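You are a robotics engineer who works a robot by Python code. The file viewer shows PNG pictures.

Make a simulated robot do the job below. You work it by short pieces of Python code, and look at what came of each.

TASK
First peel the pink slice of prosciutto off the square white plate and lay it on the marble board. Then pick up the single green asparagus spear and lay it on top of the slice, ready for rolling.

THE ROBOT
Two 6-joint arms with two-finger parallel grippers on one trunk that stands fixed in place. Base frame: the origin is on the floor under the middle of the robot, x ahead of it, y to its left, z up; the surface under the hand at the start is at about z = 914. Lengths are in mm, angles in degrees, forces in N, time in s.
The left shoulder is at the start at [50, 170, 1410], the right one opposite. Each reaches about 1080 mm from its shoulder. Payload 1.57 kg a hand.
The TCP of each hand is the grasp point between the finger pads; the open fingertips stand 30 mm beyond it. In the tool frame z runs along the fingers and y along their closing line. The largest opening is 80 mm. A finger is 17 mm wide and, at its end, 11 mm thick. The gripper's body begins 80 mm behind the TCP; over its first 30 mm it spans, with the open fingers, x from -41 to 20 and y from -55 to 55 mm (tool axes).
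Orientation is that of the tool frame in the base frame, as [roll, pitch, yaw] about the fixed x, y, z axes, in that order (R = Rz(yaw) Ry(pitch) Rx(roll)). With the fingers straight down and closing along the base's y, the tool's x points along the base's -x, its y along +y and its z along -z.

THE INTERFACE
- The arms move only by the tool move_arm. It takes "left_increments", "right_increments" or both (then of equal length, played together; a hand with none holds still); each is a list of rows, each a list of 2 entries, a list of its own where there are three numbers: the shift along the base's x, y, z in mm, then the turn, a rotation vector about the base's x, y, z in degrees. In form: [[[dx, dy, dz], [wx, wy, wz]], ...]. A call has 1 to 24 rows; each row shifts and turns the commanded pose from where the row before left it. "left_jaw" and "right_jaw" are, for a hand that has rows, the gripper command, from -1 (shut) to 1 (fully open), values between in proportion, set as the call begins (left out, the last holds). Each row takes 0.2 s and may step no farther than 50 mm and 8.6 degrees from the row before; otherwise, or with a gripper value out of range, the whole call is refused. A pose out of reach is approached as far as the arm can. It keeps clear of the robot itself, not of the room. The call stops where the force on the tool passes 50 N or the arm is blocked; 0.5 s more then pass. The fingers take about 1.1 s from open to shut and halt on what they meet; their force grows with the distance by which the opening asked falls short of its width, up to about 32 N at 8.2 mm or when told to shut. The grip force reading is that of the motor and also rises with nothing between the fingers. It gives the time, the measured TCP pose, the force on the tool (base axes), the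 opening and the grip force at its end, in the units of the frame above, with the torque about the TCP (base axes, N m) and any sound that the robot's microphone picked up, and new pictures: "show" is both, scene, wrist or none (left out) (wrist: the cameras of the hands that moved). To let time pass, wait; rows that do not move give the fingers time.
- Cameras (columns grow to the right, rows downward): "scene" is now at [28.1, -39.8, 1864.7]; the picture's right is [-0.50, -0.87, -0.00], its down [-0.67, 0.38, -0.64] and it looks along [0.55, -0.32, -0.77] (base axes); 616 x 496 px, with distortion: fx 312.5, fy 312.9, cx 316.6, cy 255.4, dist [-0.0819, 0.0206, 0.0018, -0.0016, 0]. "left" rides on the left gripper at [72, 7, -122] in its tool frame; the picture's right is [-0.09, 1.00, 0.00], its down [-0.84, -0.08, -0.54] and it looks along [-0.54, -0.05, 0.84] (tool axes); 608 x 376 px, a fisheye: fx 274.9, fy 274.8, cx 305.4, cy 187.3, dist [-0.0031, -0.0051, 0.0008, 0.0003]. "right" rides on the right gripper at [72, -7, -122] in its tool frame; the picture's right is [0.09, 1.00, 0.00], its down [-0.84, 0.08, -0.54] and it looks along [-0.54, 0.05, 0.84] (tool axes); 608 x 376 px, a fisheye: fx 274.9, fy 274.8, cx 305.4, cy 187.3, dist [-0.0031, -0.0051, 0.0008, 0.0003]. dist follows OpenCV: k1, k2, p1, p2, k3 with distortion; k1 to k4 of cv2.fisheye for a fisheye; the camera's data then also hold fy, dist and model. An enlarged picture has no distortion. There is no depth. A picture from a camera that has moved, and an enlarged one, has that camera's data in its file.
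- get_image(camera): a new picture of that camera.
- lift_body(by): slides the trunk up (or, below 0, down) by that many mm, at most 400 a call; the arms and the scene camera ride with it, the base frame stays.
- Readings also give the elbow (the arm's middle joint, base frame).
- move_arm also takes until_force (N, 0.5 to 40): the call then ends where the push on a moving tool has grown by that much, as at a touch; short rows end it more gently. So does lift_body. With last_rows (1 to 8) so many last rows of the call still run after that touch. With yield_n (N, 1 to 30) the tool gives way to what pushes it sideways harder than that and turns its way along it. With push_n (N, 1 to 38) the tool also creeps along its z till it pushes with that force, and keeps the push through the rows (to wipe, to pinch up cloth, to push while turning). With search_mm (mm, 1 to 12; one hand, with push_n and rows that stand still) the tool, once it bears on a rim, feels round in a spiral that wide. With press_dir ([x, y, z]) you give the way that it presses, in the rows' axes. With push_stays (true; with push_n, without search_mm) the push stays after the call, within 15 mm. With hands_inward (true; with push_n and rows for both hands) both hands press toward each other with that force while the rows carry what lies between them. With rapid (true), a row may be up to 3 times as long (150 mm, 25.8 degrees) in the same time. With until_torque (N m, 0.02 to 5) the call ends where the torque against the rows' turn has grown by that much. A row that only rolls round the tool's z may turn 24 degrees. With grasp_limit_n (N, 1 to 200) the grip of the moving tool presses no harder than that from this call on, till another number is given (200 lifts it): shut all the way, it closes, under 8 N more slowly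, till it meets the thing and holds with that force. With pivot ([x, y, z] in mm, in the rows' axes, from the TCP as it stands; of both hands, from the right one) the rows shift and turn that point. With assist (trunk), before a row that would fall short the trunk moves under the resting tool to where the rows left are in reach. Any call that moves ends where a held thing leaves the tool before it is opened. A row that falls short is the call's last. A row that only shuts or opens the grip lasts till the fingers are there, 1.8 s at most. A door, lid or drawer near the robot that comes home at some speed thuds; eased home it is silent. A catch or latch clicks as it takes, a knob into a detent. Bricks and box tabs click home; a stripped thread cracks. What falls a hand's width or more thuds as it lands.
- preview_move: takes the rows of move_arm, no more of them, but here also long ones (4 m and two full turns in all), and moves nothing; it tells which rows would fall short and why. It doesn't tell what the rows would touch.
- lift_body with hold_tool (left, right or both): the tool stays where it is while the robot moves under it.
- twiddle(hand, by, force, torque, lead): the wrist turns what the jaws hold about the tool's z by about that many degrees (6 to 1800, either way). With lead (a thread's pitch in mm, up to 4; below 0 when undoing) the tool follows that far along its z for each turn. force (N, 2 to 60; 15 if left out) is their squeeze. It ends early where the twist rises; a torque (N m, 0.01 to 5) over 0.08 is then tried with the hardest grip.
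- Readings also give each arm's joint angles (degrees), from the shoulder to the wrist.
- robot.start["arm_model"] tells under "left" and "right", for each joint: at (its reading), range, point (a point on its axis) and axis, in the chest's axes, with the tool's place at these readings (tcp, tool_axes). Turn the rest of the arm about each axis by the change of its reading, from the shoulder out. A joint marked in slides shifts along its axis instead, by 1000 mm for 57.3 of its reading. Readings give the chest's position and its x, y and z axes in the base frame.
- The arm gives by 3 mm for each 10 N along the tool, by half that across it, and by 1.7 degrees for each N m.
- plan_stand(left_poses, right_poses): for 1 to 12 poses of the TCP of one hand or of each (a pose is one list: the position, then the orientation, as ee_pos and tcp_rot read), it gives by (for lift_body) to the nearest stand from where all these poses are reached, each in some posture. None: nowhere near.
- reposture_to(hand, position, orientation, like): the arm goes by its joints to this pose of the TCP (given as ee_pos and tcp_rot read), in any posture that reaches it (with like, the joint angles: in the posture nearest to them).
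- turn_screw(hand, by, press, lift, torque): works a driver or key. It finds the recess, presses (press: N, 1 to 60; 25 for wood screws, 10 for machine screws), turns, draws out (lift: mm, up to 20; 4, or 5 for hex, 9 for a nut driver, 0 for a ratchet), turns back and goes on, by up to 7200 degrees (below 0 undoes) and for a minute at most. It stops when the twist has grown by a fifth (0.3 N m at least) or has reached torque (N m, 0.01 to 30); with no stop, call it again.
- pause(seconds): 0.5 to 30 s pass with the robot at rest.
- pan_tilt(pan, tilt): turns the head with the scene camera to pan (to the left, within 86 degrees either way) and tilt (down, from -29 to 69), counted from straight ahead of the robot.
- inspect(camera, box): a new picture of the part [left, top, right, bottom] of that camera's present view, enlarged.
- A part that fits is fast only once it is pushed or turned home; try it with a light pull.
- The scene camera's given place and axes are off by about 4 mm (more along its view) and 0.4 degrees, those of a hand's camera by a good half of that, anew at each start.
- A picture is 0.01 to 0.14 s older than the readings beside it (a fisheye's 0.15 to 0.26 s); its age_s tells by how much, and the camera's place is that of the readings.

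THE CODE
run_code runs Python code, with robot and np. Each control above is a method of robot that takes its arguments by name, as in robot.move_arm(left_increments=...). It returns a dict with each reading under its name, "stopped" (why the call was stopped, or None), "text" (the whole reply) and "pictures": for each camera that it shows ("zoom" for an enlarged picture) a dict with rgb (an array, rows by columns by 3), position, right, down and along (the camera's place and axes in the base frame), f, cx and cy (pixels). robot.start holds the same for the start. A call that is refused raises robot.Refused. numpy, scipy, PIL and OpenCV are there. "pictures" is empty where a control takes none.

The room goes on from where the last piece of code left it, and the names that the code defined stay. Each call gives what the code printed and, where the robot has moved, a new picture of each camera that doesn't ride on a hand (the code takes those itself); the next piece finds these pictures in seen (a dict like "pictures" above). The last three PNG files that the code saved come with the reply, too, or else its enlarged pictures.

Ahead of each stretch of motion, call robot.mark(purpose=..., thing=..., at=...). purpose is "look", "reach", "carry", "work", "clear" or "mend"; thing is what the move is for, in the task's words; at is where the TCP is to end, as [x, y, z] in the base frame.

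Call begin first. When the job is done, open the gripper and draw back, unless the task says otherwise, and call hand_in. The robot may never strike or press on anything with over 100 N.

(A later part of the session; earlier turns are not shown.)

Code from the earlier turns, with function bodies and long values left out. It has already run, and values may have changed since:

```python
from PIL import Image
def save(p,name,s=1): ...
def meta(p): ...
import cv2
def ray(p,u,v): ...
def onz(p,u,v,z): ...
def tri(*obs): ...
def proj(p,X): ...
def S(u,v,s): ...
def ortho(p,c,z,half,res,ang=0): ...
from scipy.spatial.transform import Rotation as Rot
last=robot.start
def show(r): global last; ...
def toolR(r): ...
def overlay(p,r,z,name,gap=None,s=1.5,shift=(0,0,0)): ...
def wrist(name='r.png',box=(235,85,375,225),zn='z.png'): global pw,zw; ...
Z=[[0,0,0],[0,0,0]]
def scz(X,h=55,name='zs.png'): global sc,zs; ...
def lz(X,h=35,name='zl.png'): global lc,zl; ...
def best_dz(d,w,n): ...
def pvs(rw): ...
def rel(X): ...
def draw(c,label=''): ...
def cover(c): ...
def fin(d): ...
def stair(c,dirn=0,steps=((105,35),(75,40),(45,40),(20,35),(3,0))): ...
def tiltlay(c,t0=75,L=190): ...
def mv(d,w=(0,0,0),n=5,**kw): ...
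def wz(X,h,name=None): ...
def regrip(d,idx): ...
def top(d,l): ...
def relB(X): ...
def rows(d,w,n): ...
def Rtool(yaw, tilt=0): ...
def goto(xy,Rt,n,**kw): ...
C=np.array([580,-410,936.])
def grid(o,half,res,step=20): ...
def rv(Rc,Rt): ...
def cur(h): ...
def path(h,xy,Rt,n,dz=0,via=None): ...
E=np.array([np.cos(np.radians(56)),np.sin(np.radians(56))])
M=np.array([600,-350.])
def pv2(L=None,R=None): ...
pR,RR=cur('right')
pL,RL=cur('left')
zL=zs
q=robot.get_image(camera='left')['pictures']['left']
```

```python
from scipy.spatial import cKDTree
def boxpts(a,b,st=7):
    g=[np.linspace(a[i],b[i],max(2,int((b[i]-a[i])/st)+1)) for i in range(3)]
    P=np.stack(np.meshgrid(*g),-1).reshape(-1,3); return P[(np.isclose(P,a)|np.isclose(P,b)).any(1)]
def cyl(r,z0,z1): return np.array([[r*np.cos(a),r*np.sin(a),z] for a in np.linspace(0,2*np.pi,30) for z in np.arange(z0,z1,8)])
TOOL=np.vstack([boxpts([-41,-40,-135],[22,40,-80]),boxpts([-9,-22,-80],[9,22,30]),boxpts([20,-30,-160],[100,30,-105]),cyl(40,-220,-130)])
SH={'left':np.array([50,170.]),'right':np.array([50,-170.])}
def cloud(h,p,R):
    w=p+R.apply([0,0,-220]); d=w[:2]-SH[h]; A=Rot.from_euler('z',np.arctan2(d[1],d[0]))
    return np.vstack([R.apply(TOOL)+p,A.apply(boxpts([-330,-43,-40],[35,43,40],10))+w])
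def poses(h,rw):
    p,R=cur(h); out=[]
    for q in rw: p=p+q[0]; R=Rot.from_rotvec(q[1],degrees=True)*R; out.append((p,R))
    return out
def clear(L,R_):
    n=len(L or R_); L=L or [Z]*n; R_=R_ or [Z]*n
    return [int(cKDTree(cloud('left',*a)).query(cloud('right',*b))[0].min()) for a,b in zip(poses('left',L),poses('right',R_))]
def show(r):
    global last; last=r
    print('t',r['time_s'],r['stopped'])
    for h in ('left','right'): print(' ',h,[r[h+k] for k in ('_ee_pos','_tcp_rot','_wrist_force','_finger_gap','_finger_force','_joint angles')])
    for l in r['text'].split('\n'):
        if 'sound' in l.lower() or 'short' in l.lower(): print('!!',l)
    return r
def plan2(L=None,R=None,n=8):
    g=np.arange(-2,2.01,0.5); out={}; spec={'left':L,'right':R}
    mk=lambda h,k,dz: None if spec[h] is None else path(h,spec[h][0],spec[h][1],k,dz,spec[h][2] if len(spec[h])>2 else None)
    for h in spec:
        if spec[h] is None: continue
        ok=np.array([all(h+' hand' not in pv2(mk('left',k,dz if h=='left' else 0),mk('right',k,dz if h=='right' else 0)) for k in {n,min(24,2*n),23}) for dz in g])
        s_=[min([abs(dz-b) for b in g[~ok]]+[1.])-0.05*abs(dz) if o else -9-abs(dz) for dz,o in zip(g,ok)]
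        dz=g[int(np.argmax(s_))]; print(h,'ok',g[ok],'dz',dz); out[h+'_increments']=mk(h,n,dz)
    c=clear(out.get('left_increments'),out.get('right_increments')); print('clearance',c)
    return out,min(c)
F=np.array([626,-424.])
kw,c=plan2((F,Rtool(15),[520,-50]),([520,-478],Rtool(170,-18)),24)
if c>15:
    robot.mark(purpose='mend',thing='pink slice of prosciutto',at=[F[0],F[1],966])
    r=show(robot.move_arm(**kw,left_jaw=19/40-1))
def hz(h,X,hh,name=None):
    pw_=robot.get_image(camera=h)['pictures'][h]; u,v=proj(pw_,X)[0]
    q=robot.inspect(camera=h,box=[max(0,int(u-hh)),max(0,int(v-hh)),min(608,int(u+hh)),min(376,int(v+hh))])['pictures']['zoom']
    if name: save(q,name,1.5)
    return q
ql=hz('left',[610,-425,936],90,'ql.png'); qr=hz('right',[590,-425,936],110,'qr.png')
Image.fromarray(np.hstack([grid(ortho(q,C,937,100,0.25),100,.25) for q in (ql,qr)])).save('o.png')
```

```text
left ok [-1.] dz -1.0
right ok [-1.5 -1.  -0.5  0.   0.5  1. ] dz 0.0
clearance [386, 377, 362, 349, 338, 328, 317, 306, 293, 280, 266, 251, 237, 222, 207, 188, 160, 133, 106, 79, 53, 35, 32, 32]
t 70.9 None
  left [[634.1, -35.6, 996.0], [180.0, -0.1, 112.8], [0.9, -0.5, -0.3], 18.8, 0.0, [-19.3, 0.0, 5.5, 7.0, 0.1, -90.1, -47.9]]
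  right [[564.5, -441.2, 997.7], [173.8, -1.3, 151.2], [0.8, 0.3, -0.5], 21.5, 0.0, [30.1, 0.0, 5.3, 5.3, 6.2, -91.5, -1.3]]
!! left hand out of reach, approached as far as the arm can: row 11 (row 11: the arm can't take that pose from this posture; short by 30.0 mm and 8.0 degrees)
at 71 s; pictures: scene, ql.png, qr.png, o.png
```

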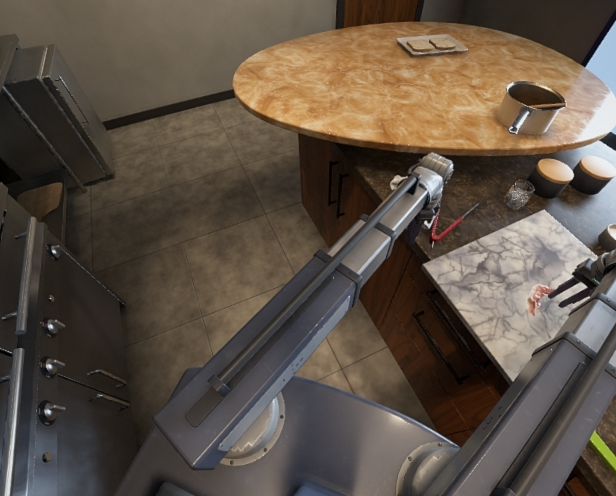

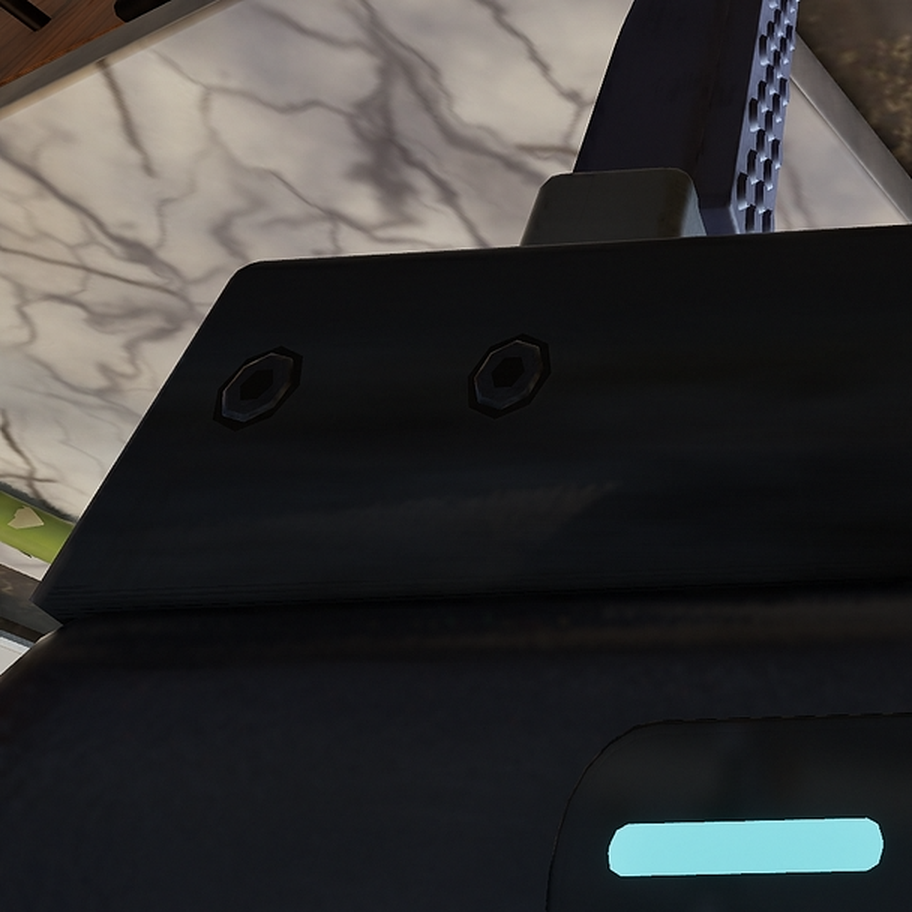

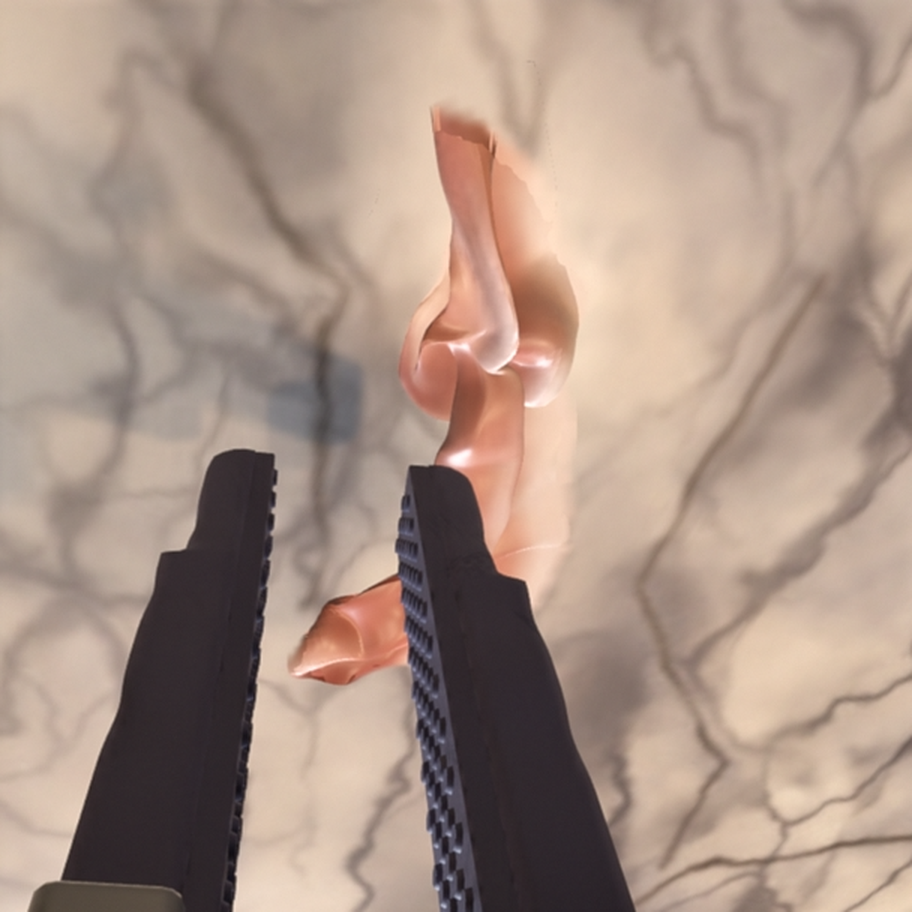

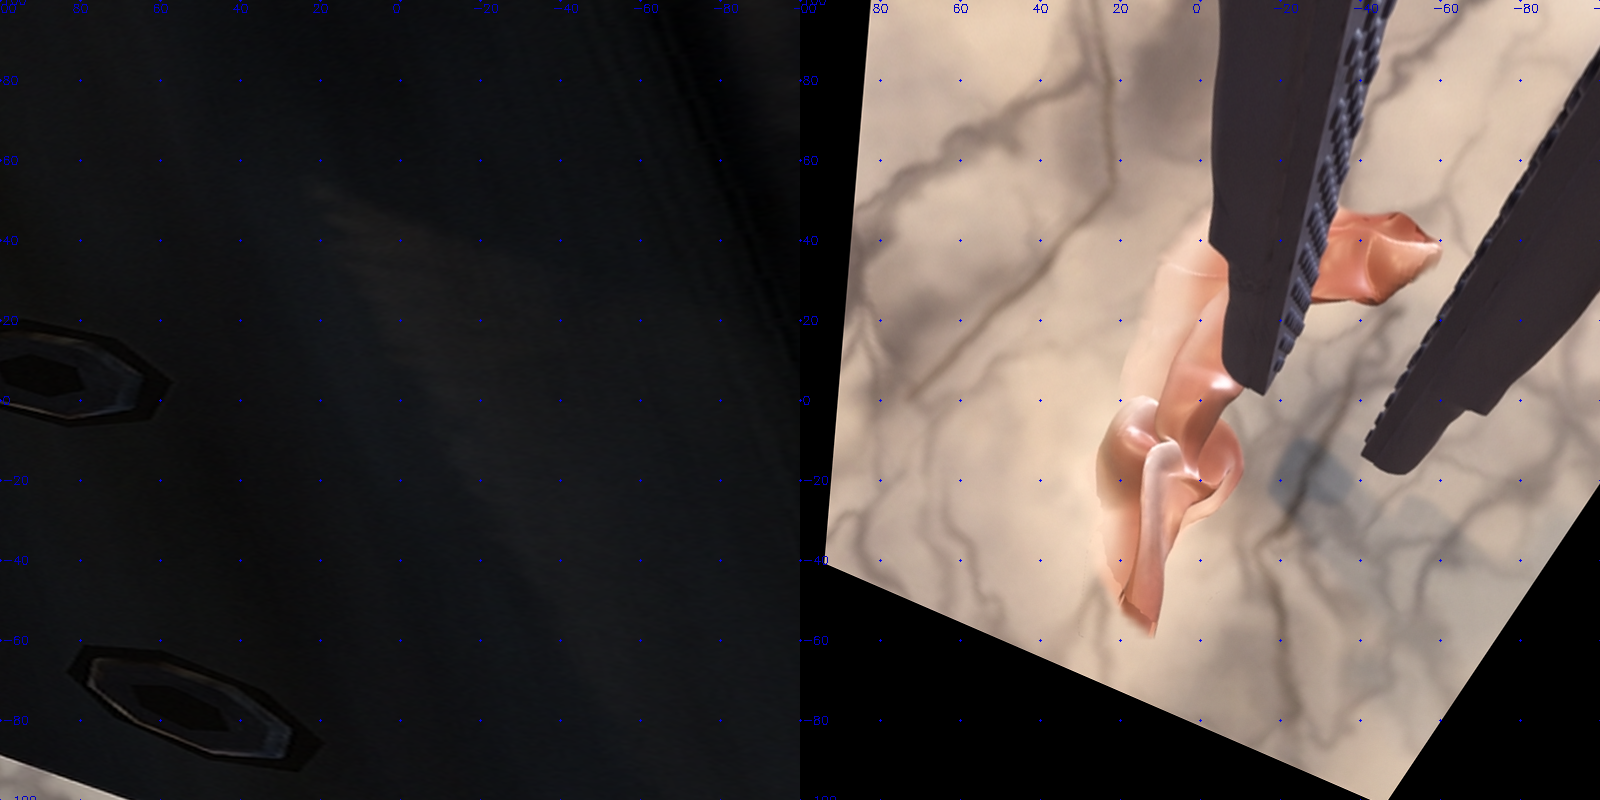

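```python
def offset(h):
    def ok(dz): return pv2(*([[[[0,0,float(dz)],[0,0,0]]],None] if h=='left' else [None,[[[0,0,float(dz)],[0,0,0]]]]))=='ok'
    e=[]
    for sg in (1,-1):
        a,b=0,6
        for _ in range(7):
            m=(a+b)/2
            if ok(sg*m): a=m
            else: b=m
        e.append(sg*a)
    return round(sum(e)/2,2),e
print(offset('left'),offset('right'))
for dz in np.arange(-1.5,1.6,.25):
    print(dz,[pv2(path('left',F,Rtool(15),k,dz,[590,-220]),path('right',[520,-478],Rtool(170,-18),k))[:45] for k in (16,20,24)])
```

```text
(-1.76, [1.21875, -4.734375]) (-0.16, [2.8125, -3.140625])
-1.5 ['left hand would fall short: row 14 (row 14: t', 'left hand would fall short: row 14 (row 14: t', 'left hand would fall short: row 14 (row 14: t']
-1.25 ['left hand would fall short: row 14 (row 14: t', 'left hand would fall short: row 14 (row 14: t', 'left hand would fall short: row 14 (row 14: t']
-1.0 ['left hand would fall short: row 14 (row 14: t', 'left hand would fall short: row 14 (row 14: t', 'left hand would fall short: row 14 (row 14: t']
-0.75 ['left hand would fall short: row 13 (row 13: t', 'left hand would fall short: row 14 (row 14: t', 'left hand would fall short: row 14 (row 14: t']
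-0.5 ['left hand would fall short: row 13 (row 13: t', 'left hand would fall short: row 13 (row 13: t', 'left hand would fall short: row 13 (row 13: t']
-0.25 ['left hand would fall short: row 13 (row 13: t', 'left hand would fall short: row 13 (row 13: t', 'left hand would fall short: row 13 (row 13: t']
0.0 ['left hand would fall short: row 12 (row 12: t', 'left hand would fall short: row 12, 16 (row 1', 'left hand would fall short: row 12 (row 12: t']
0.25 ['left hand would fall short: row 12 (row 12: t', 'left hand would fall short: row 12, 16 (row 1', 'left hand would fall short: row 8, 16 (row 8:']
0.5 ['left hand would fall short: row 2 (row 2: the', 'left hand would fall short: row 2, 16 (row 2:', 'left hand would fall short: row 2, 16 (row 2:']
0.75 ['left hand would fall short: row 2 (row 2: the', 'left hand would fall short: row 2, 16 (row 2:', 'left hand would fall short: row 2, 16 (row 2:']
1.0 ['left hand would fall short: row 1, 14 (row 1:', 'left hand would fall short: row 1, 14 (row 1:', 'left hand would fall short: row 1, 16 (row 1:']
1.25 ['left hand would fall short: row 1, 14 (row 1:', 'left hand would fall short: row 1, 14 (row 1:', 'left hand would fall short: row 1, 16 (row 1:']
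1.5 ['left hand would fall short: row 1, 14 (row 1:', 'left hand would fall short: row 1, 14 (row 1:', 'left hand would fall short: row 1, 16 (row 1:']
at 71 s; pictures: scene
```

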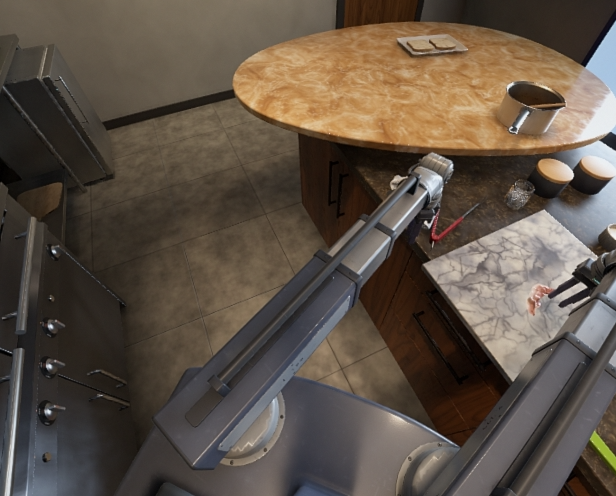

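```python
for dz in np.arange(-3.25,-1.2,.25):
    print(dz,[pv2(path('left',F,Rtool(15),k,dz,[590,-220]),path('right',[520,-478],Rtool(170,-18),k))[:45] for k in (14,16,20,24)])
print(pv2(path('left',F,Rtool(15),20,-1.5,[590,-220]),path('right',[520,-478],Rtool(170,-18),20)))
print([round(q[0][2],3) for q in path('left',F,Rtool(15),20,-1.5,[590,-220])])
print(pv2(path('left',[640,-60],Rtool(110),24,-1.5)))
print(pv2(path('left',[640,-60],Rtool(15),24,-1.5)))
print(pv2(path('left',[640,-260],Rtool(110),24,-1.5)))
```

```text
-3.25 ['ok', 'ok', 'ok', 'ok']
-3.0 ['ok', 'ok', 'ok', 'ok']
-2.75 ['ok', 'ok', 'ok', 'ok']
-2.5 ['ok', 'ok', 'left hand would fall short: row 16 (row 16: t', 'ok']
-2.25 ['ok', 'ok', 'left hand would fall short: row 16 (row 16: t', 'left hand would fall short: row 16 (row 16: t']
-2.0 ['ok', 'left hand would fall short: row 14 (row 14: t', 'left hand would fall short: row 16 (row 16: t', 'left hand would fall short: row 16 (row 16: t']
-1.75 ['ok', 'left hand would fall short: row 14 (row 14: t', 'left hand would fall short: row 14 (row 14: t', 'left hand would fall short: row 16 (row 16: t']
-1.5 ['ok', 'left hand would fall short: row 14 (row 14: t', 'left hand would fall short: row 14 (row 14: t', 'left hand would fall short: row 14 (row 14: t']
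-1.25 ['ok', 'left hand would fall short: row 14 (row 14: t', 'left hand would fall short: row 14 (row 14: t', 'left hand would fall short: row 14 (row 14: t']
left hand would fall short: row 14 (row 14: the arm can't take that pose from this posture; short by 12.0 mm and 3.0 degrees; another posture of the arm reaches the last pose; with assist the robot looks for a place from which the rows are in reach)
[-1.5, -0.0, -0.0, -0.0, -0.0, -0.0, -0.0, -0.0, -0.0, -0.0, -0.0, -0.0, -0.0, -0.0, -0.0, -0.0, -0.0, -0.0, -0.0, -0.0]
ok
ok
left hand would fall short: row 16 (row 16: the arm can't take that pose from this posture; short by 11.0 mm and 0.0 degrees; another posture of the arm reaches the last pose; with assist the robot looks for a place from which the rows are in reach)
at 71 s; pictures: scene
```

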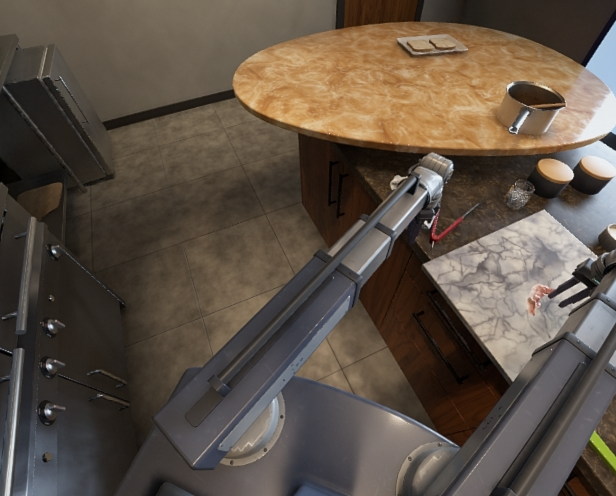

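```python
kw=dict(left_increments=path('left',F,Rtool(15),15,-2.0,[590,-220]),right_increments=path('right',[520,-478],Rtool(170,-18),15))
for q in kw['left_increments']: q[0][2]-=0.07
print(pv2(kw['left_increments'],kw['right_increments']),clear(kw['left_increments'],kw['right_increments']))
robot.mark(purpose='mend',thing='pink slice of prosciutto',at=[F[0],F[1],966])
r=show(robot.move_arm(**kw))
print(offset('left'),offset('right'))
if np.linalg.norm(cur('left')[0][:2]-F)<40:
    ql=hz('left',[610,-425,936],90,'ql.png'); qr=hz('right',[590,-425,936],110,'qr.png')
    Image.fromarray(np.hstack([grid(ortho(q,C,937,100,0.25),100,.25) for q in (ql,qr)])).save('o.png')
```

```text
ok [280, 271, 256, 240, 225, 211, 190, 161, 132, 104, 78, 54, 37, 33, 32]
t 74.8 None
  left [[624.2, -420.4, 994.9], [-179.8, -0.2, 15.0], [-0.3, -0.5, 0.1], 18.8, 0.1, [-45.8, 0.0, 11.5, 12.8, -0.1, -90.1, -119.2]]
  right [[519.1, -478.7, 1006.4], [161.8, -0.2, 170.1], [-0.4, 0.6, 0.2], 21.5, 0.0, [39.4, 0.0, 5.5, 5.5, 15.8, -98.9, -28.1]]
(-0.54, [2.4375, -3.515625]) (-0.26, [2.8125, -3.328125])
at 75 s; pictures: scene, ql.png, qr.png, o.png
```

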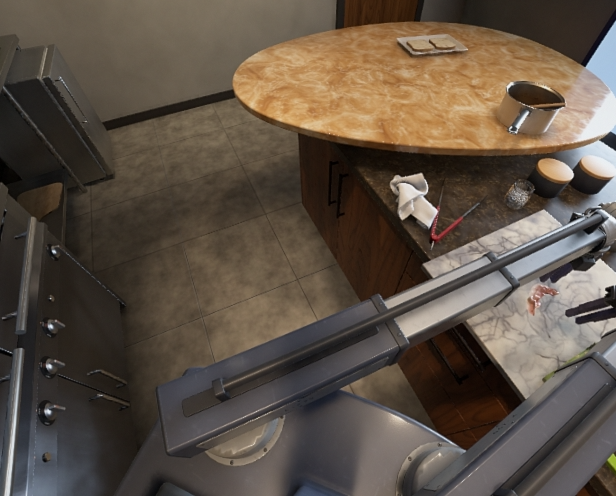

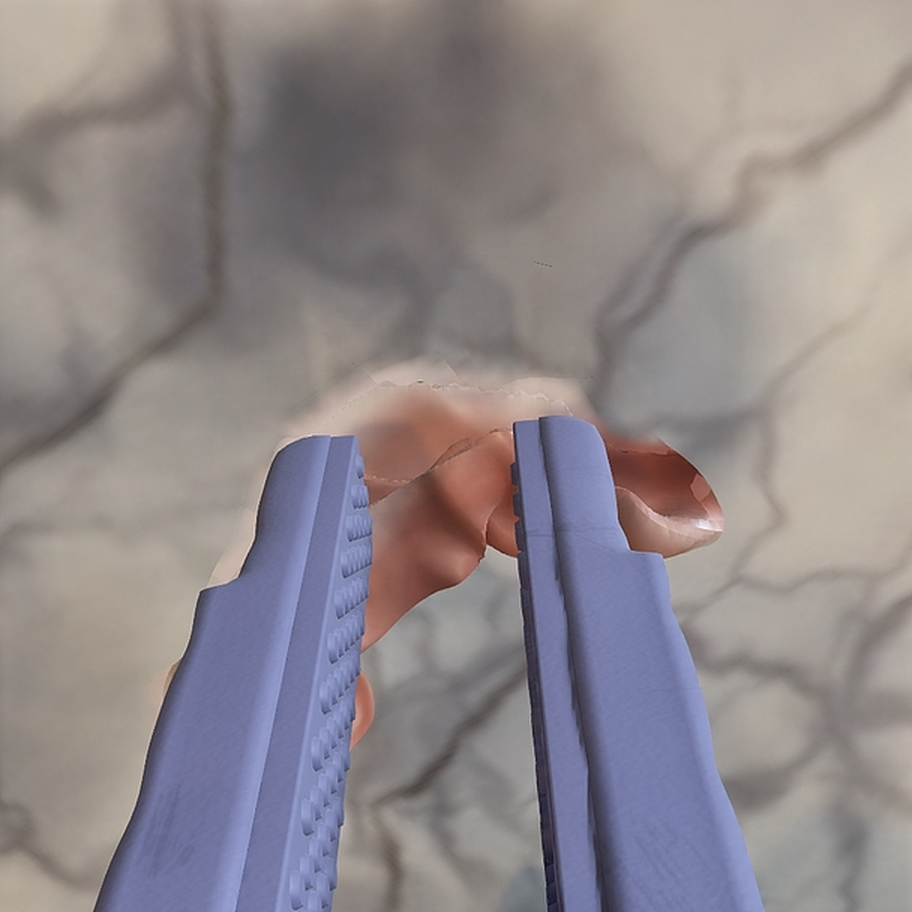

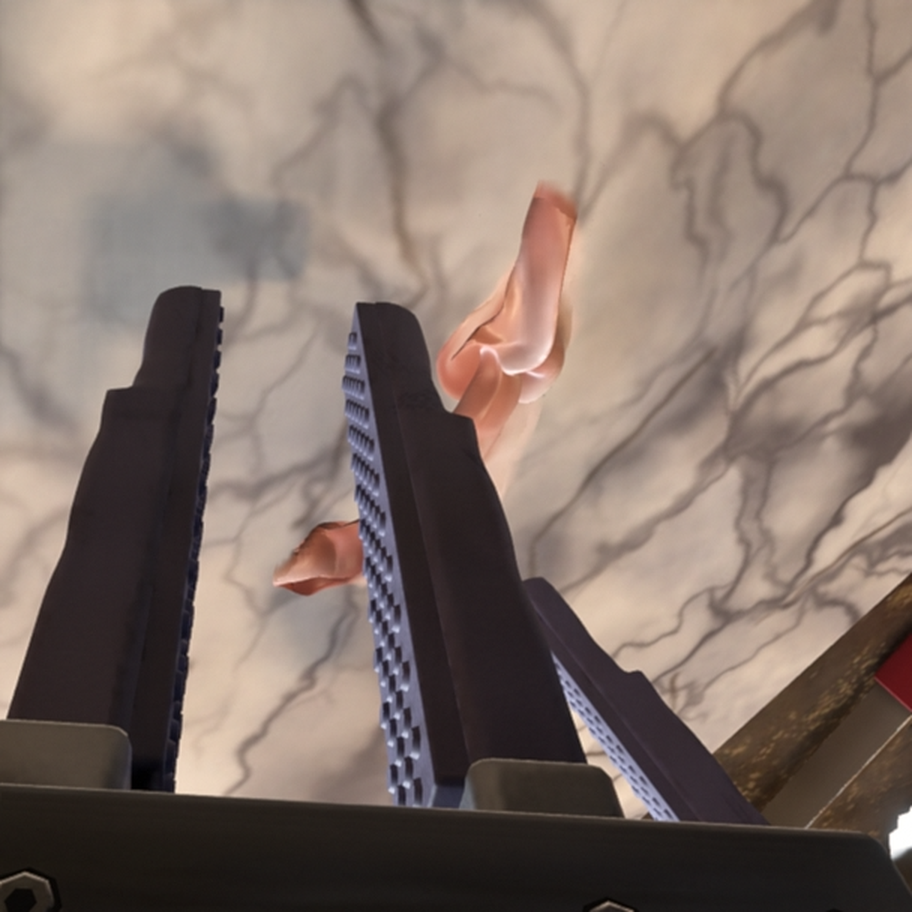

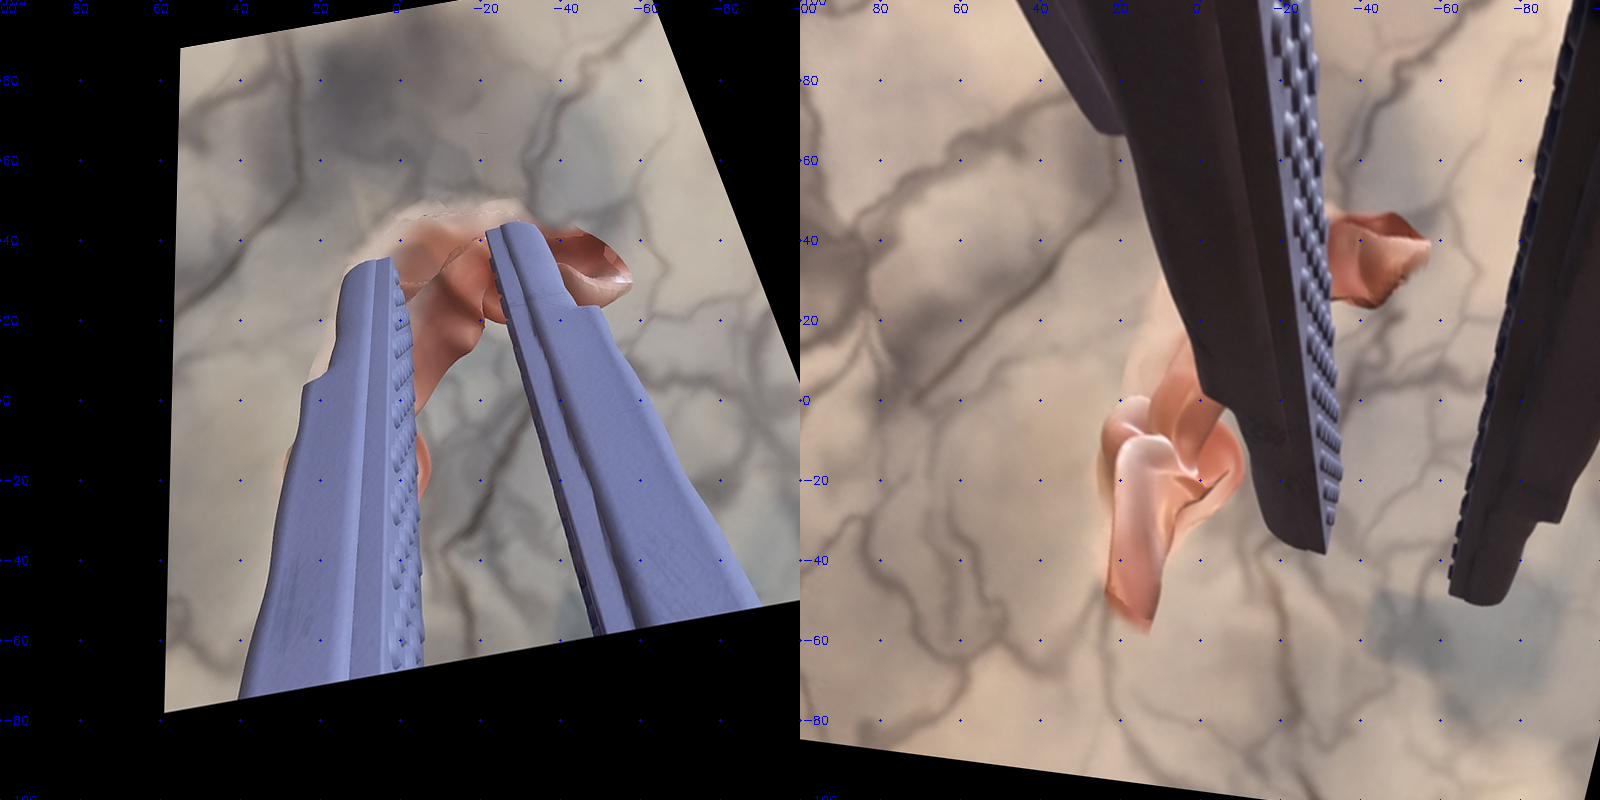

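```python
F=np.array([627,-422.])
robot.mark(purpose='mend',thing='pink slice of prosciutto',at=[F[0],F[1],966])
r=show(robot.move_arm(left_increments=path('left',F,Rtool(15),2,-.5)))
r=show(robot.lift_body(by=-33,until_force=1.5))
ql=hz('left',[620,-425,936],70,'ql0.png')
```

```text
t 75.6 None
  left [[626.6, -422.8, 996.2], [179.8, 0.3, 15.0], [-0.2, 0.5, 0.2], 18.8, 0.0, [-45.6, 0.0, 11.5, 12.9, 0.5, -89.9, -119.4]]
  right [[519.3, -478.5, 1006.8], [161.9, -0.2, 170.1], [0.0, -0.2, 0.0], 21.5, 0.1, [39.3, 0.0, 5.5, 5.5, 15.8, -98.8, -28.1]]
t 78.2 the force on the tool changed by as much as was asked; the commanded pose is now the measured one
  left [[628.2, -423.3, 966.3], [179.8, 0.3, 15.0], [-0.5, -0.6, 0.9], 18.8, 0.0, [-45.6, 0.0, 11.5, 12.9, 0.5, -89.9, -119.4]]
  right [[518.1, -479.8, 976.0], [161.9, -0.2, 170.1], [-0.3, 0.9, 0.4], 21.5, 0.1, [39.3, 0.0, 5.5, 5.5, 15.8, -98.9, -28.2]]
at 78 s; pictures: scene, ql0.png
```

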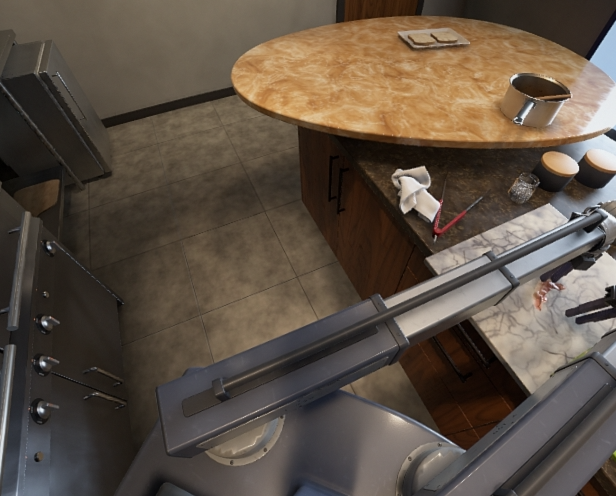

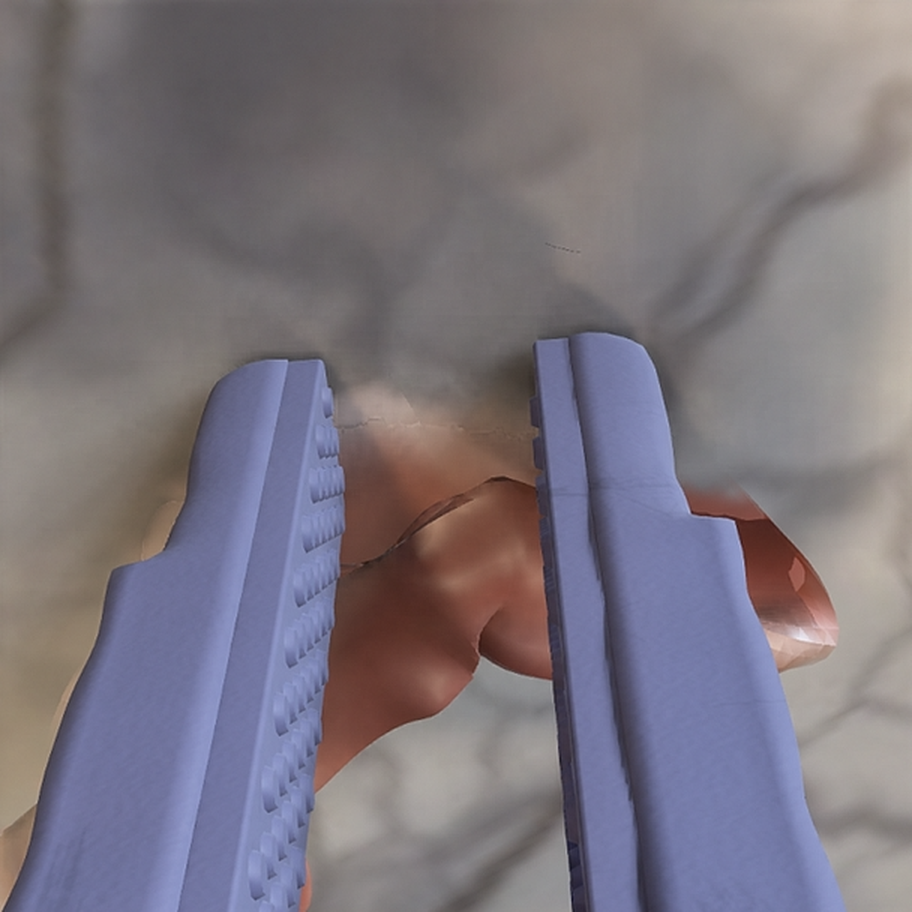

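```python
r=show(robot.lift_body(by=-1.3))
r=show(robot.move_arm(left_increments=[Z],left_jaw=-1,grasp_limit_n=12))
ql=hz('left',[620,-425,936],70,'ql.png')
scz([590,-420,940],h=24)
```

```text
t 79.0 None
  left [[627.9, -423.0, 966.0], [179.6, 0.3, 15.2], [1.9, 0.2, 13.7], 18.8, 0.1, [-45.6, 0.0, 11.5, 12.9, 0.5, -89.8, -119.4]]
  right [[518.4, -479.1, 975.5], [161.9, -0.1, 170.1], [0.9, -0.7, 0.2], 21.5, 0.0, [39.3, 0.0, 5.5, 5.5, 15.8, -98.8, -28.1]]
t 80.7 None
  left [[627.2, -422.3, 965.8], [179.5, 0.7, 15.2], [0.2, -0.8, 18.8], 1.9, 32.0, [-45.5, 0.0, 11.6, 12.9, 0.9, -89.9, -119.4]]
  right [[518.3, -479.4, 975.5], [161.9, -0.1, 170.1], [0.4, -0.6, -0.2], 21.5, 0.0, [39.3, 0.0, 5.5, 5.5, 15.8, -98.9, -28.2]]
at 81 s; pictures: scene, ql.png, zs.png
```

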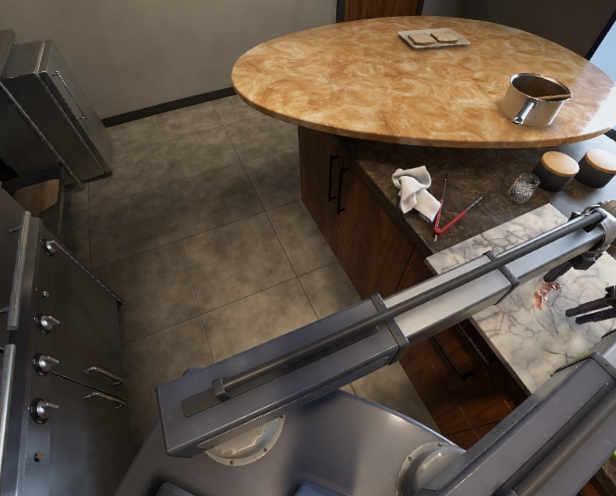

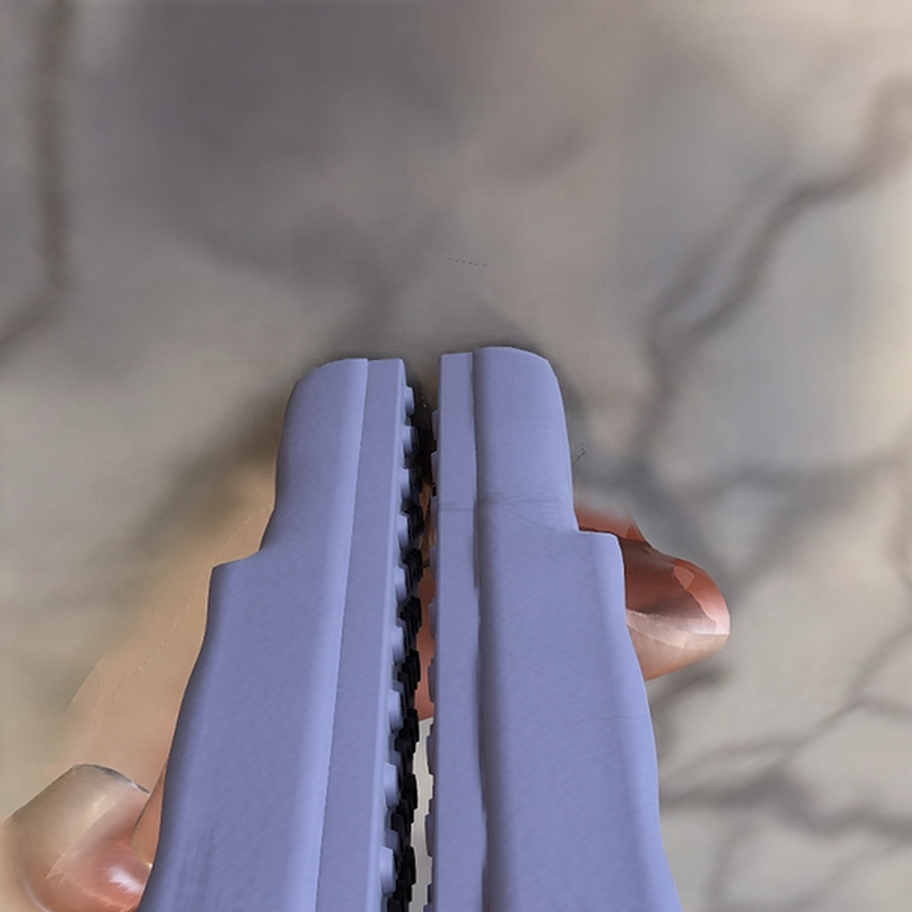

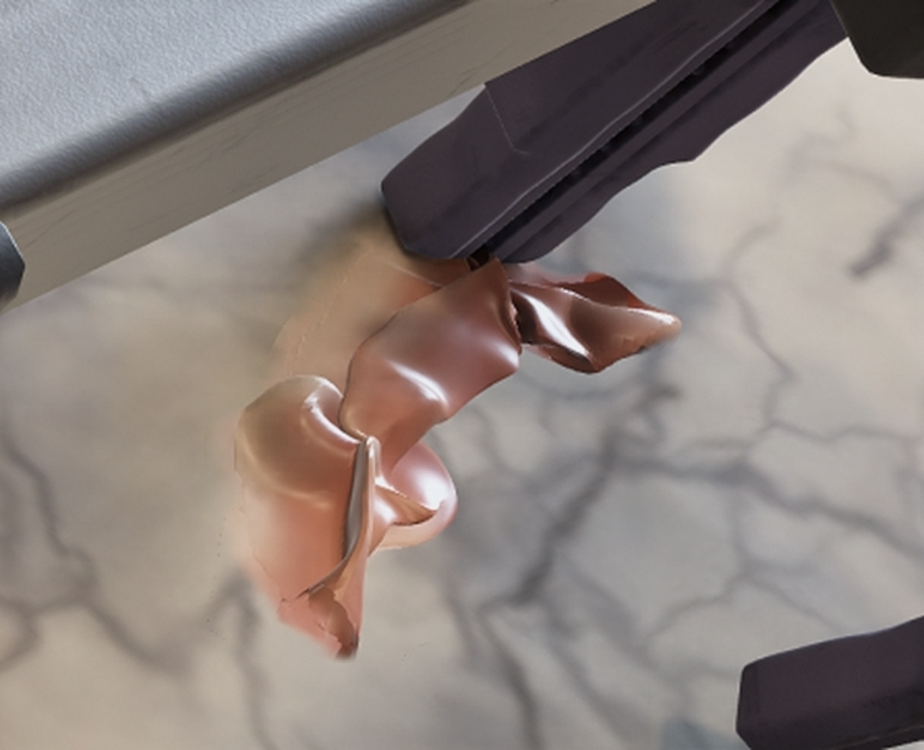

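```python
def Rlean(yaw,ang,az):
    e=np.array([np.cos(np.radians(az)),np.sin(np.radians(az)),0])
    return Rot.from_rotvec(np.cross([0,0,1],e)*ang,degrees=True)*Rtool(yaw)
def go2(L=None,R=None,n=8,minc=8,**kw):
    inc={}
    for h,s in (('left',L),('right',R)):
        if s is None: continue
        rw=path(h,s[0],s[1],n,offset(h)[0],s[2] if len(s)>2 else None)
        if h=='left':
            for q in rw: q[0][2]-=0.0035*np.hypot(*q[0][:2])
        inc[h+'_increments']=rw
    c=clear(inc.get('left_increments'),inc.get('right_increments'))
    print(pv2(inc.get('left_increments'),inc.get('right_increments'))[:200],'clear',c)
    if min(c)<minc: print('NOT MOVED'); return None
    return show(robot.move_arm(**inc,**kw))
F2=np.array([660,-325.])
robot.mark(purpose='mend',thing='pink slice of prosciutto',at=[F2[0],F2[1],985])
r=show(robot.lift_body(by=21))
r=go2((F2,Rlean(105,12,56),[665,-400]),([575,-440],Rtool(170,-8)),14)
ql=hz('left',[640,-350,940],100,'ql.png'); qr=hz('right',[630,-370,940],100,'qr.png')
scz([630,-360,940],h=30)
```

```text
t 81.9 None
  left [[626.2, -422.5, 985.2], [179.6, 0.2, 15.1], [-0.2, 0.8, 0.6], 2.0, 13.5, [-45.6, 0.0, 11.5, 12.8, 0.4, -89.7, -119.3]]
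  right [[519.6, -479.7, 995.9], [161.9, -0.2, 170.1], [-0.4, -0.7, -0.6], 21.5, 0.1, [39.3, 0.0, 5.5, 5.5, 15.8, -98.8, -28.1]]
ok clear [35, 39, 44, 48, 50, 51, 50, 50, 50, 51, 54, 58, 62, 63]
t 85.4 None
  left [[661.6, -324.0, 989.9], [-170.6, 8.0, 105.5], [-0.1, -0.2, -0.5], 1.9, 12.9, [-35.5, 0.0, 10.3, 11.6, 12.3, -89.7, -39.6]]
  right [[576.2, -439.5, 987.5], [172.1, -0.1, 170.1], [-0.3, -0.2, 0.0], 21.5, 0.1, [29.8, 0.0, 5.7, 5.7, 7.5, -92.6, -19.8]]
at 85 s; pictures: scene, ql.png, qr.png, zs.png
```

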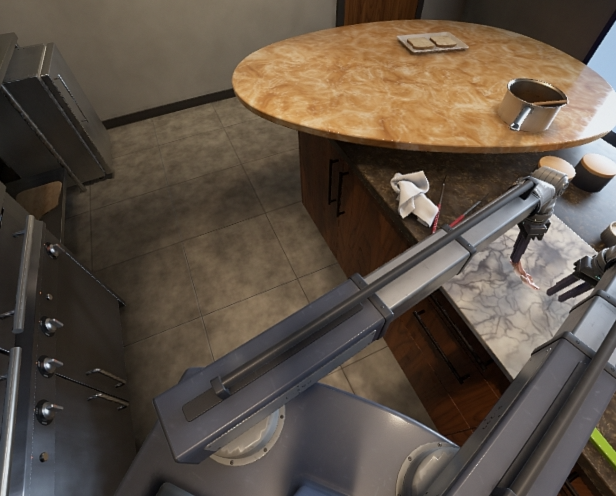

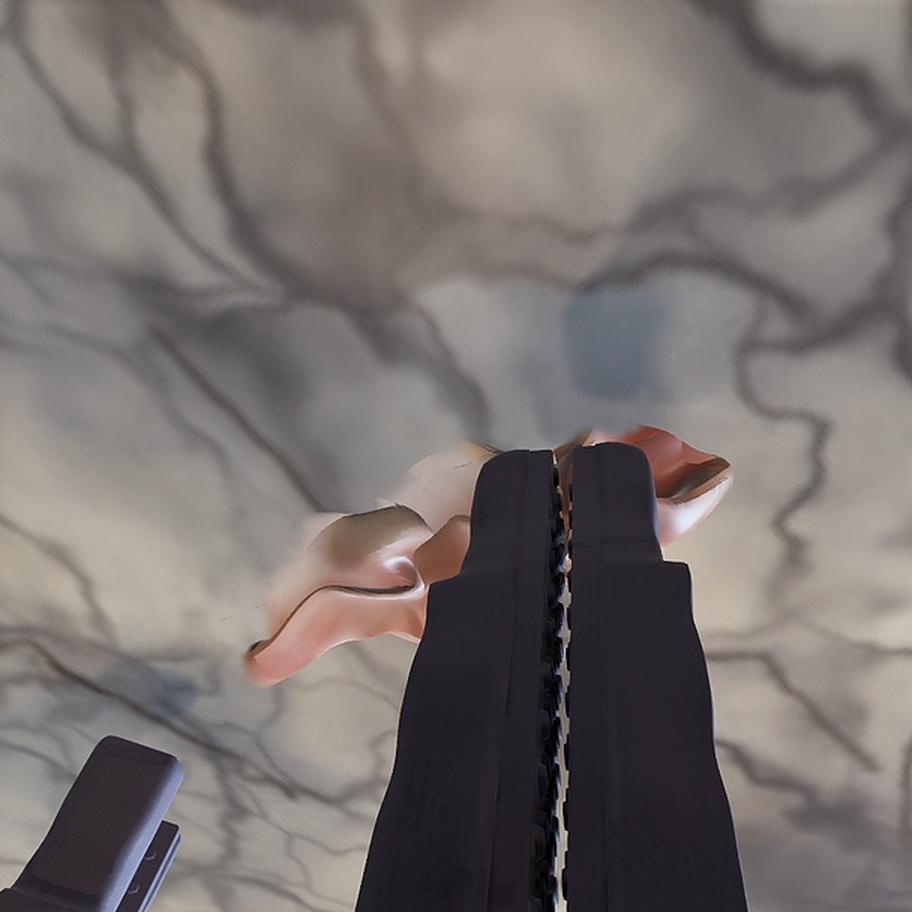

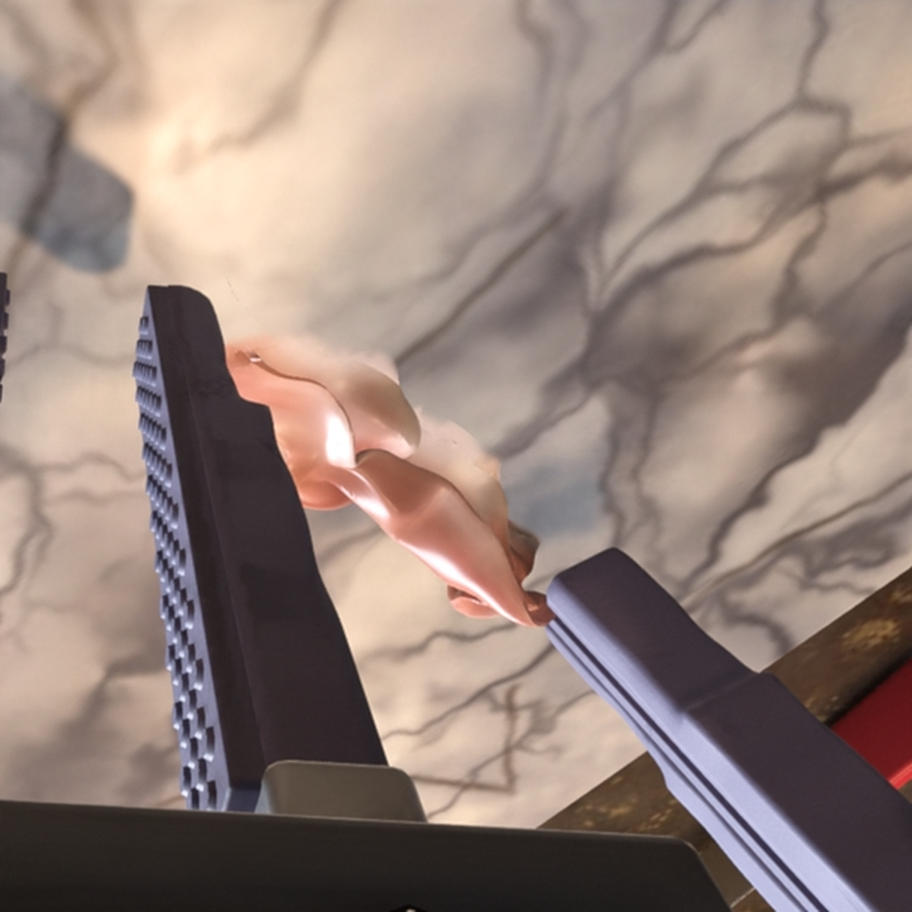

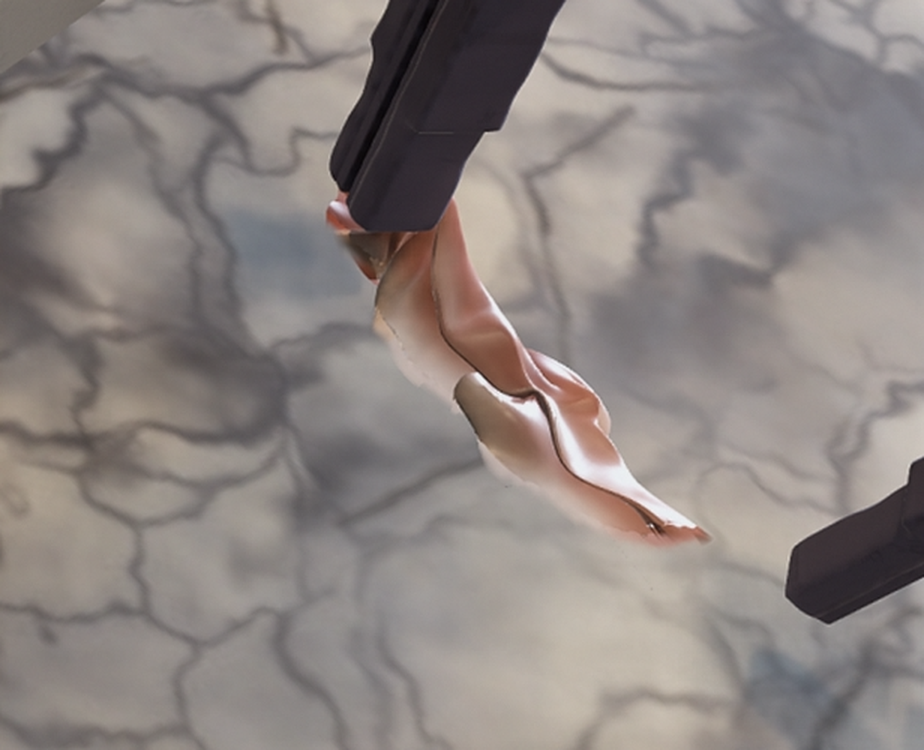

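```python
pL,RL=cur('left'); tipL=pL+RL.apply([0,0,30])
q1=hz('right',tipL+[0,0,-12],32,'q1.png')
zs_big=zs
scz(tipL+[-5,-10,-12],h=14)
C=np.array([625,-380,936.])
Image.fromarray(np.hstack([grid(ortho(q,C,937,70,0.25),70,.25,10) for q in (ql,qr,zs_big)])).save('o.png')
```

```text
at 85 s; pictures: q1.png, zs.png, o.png
```

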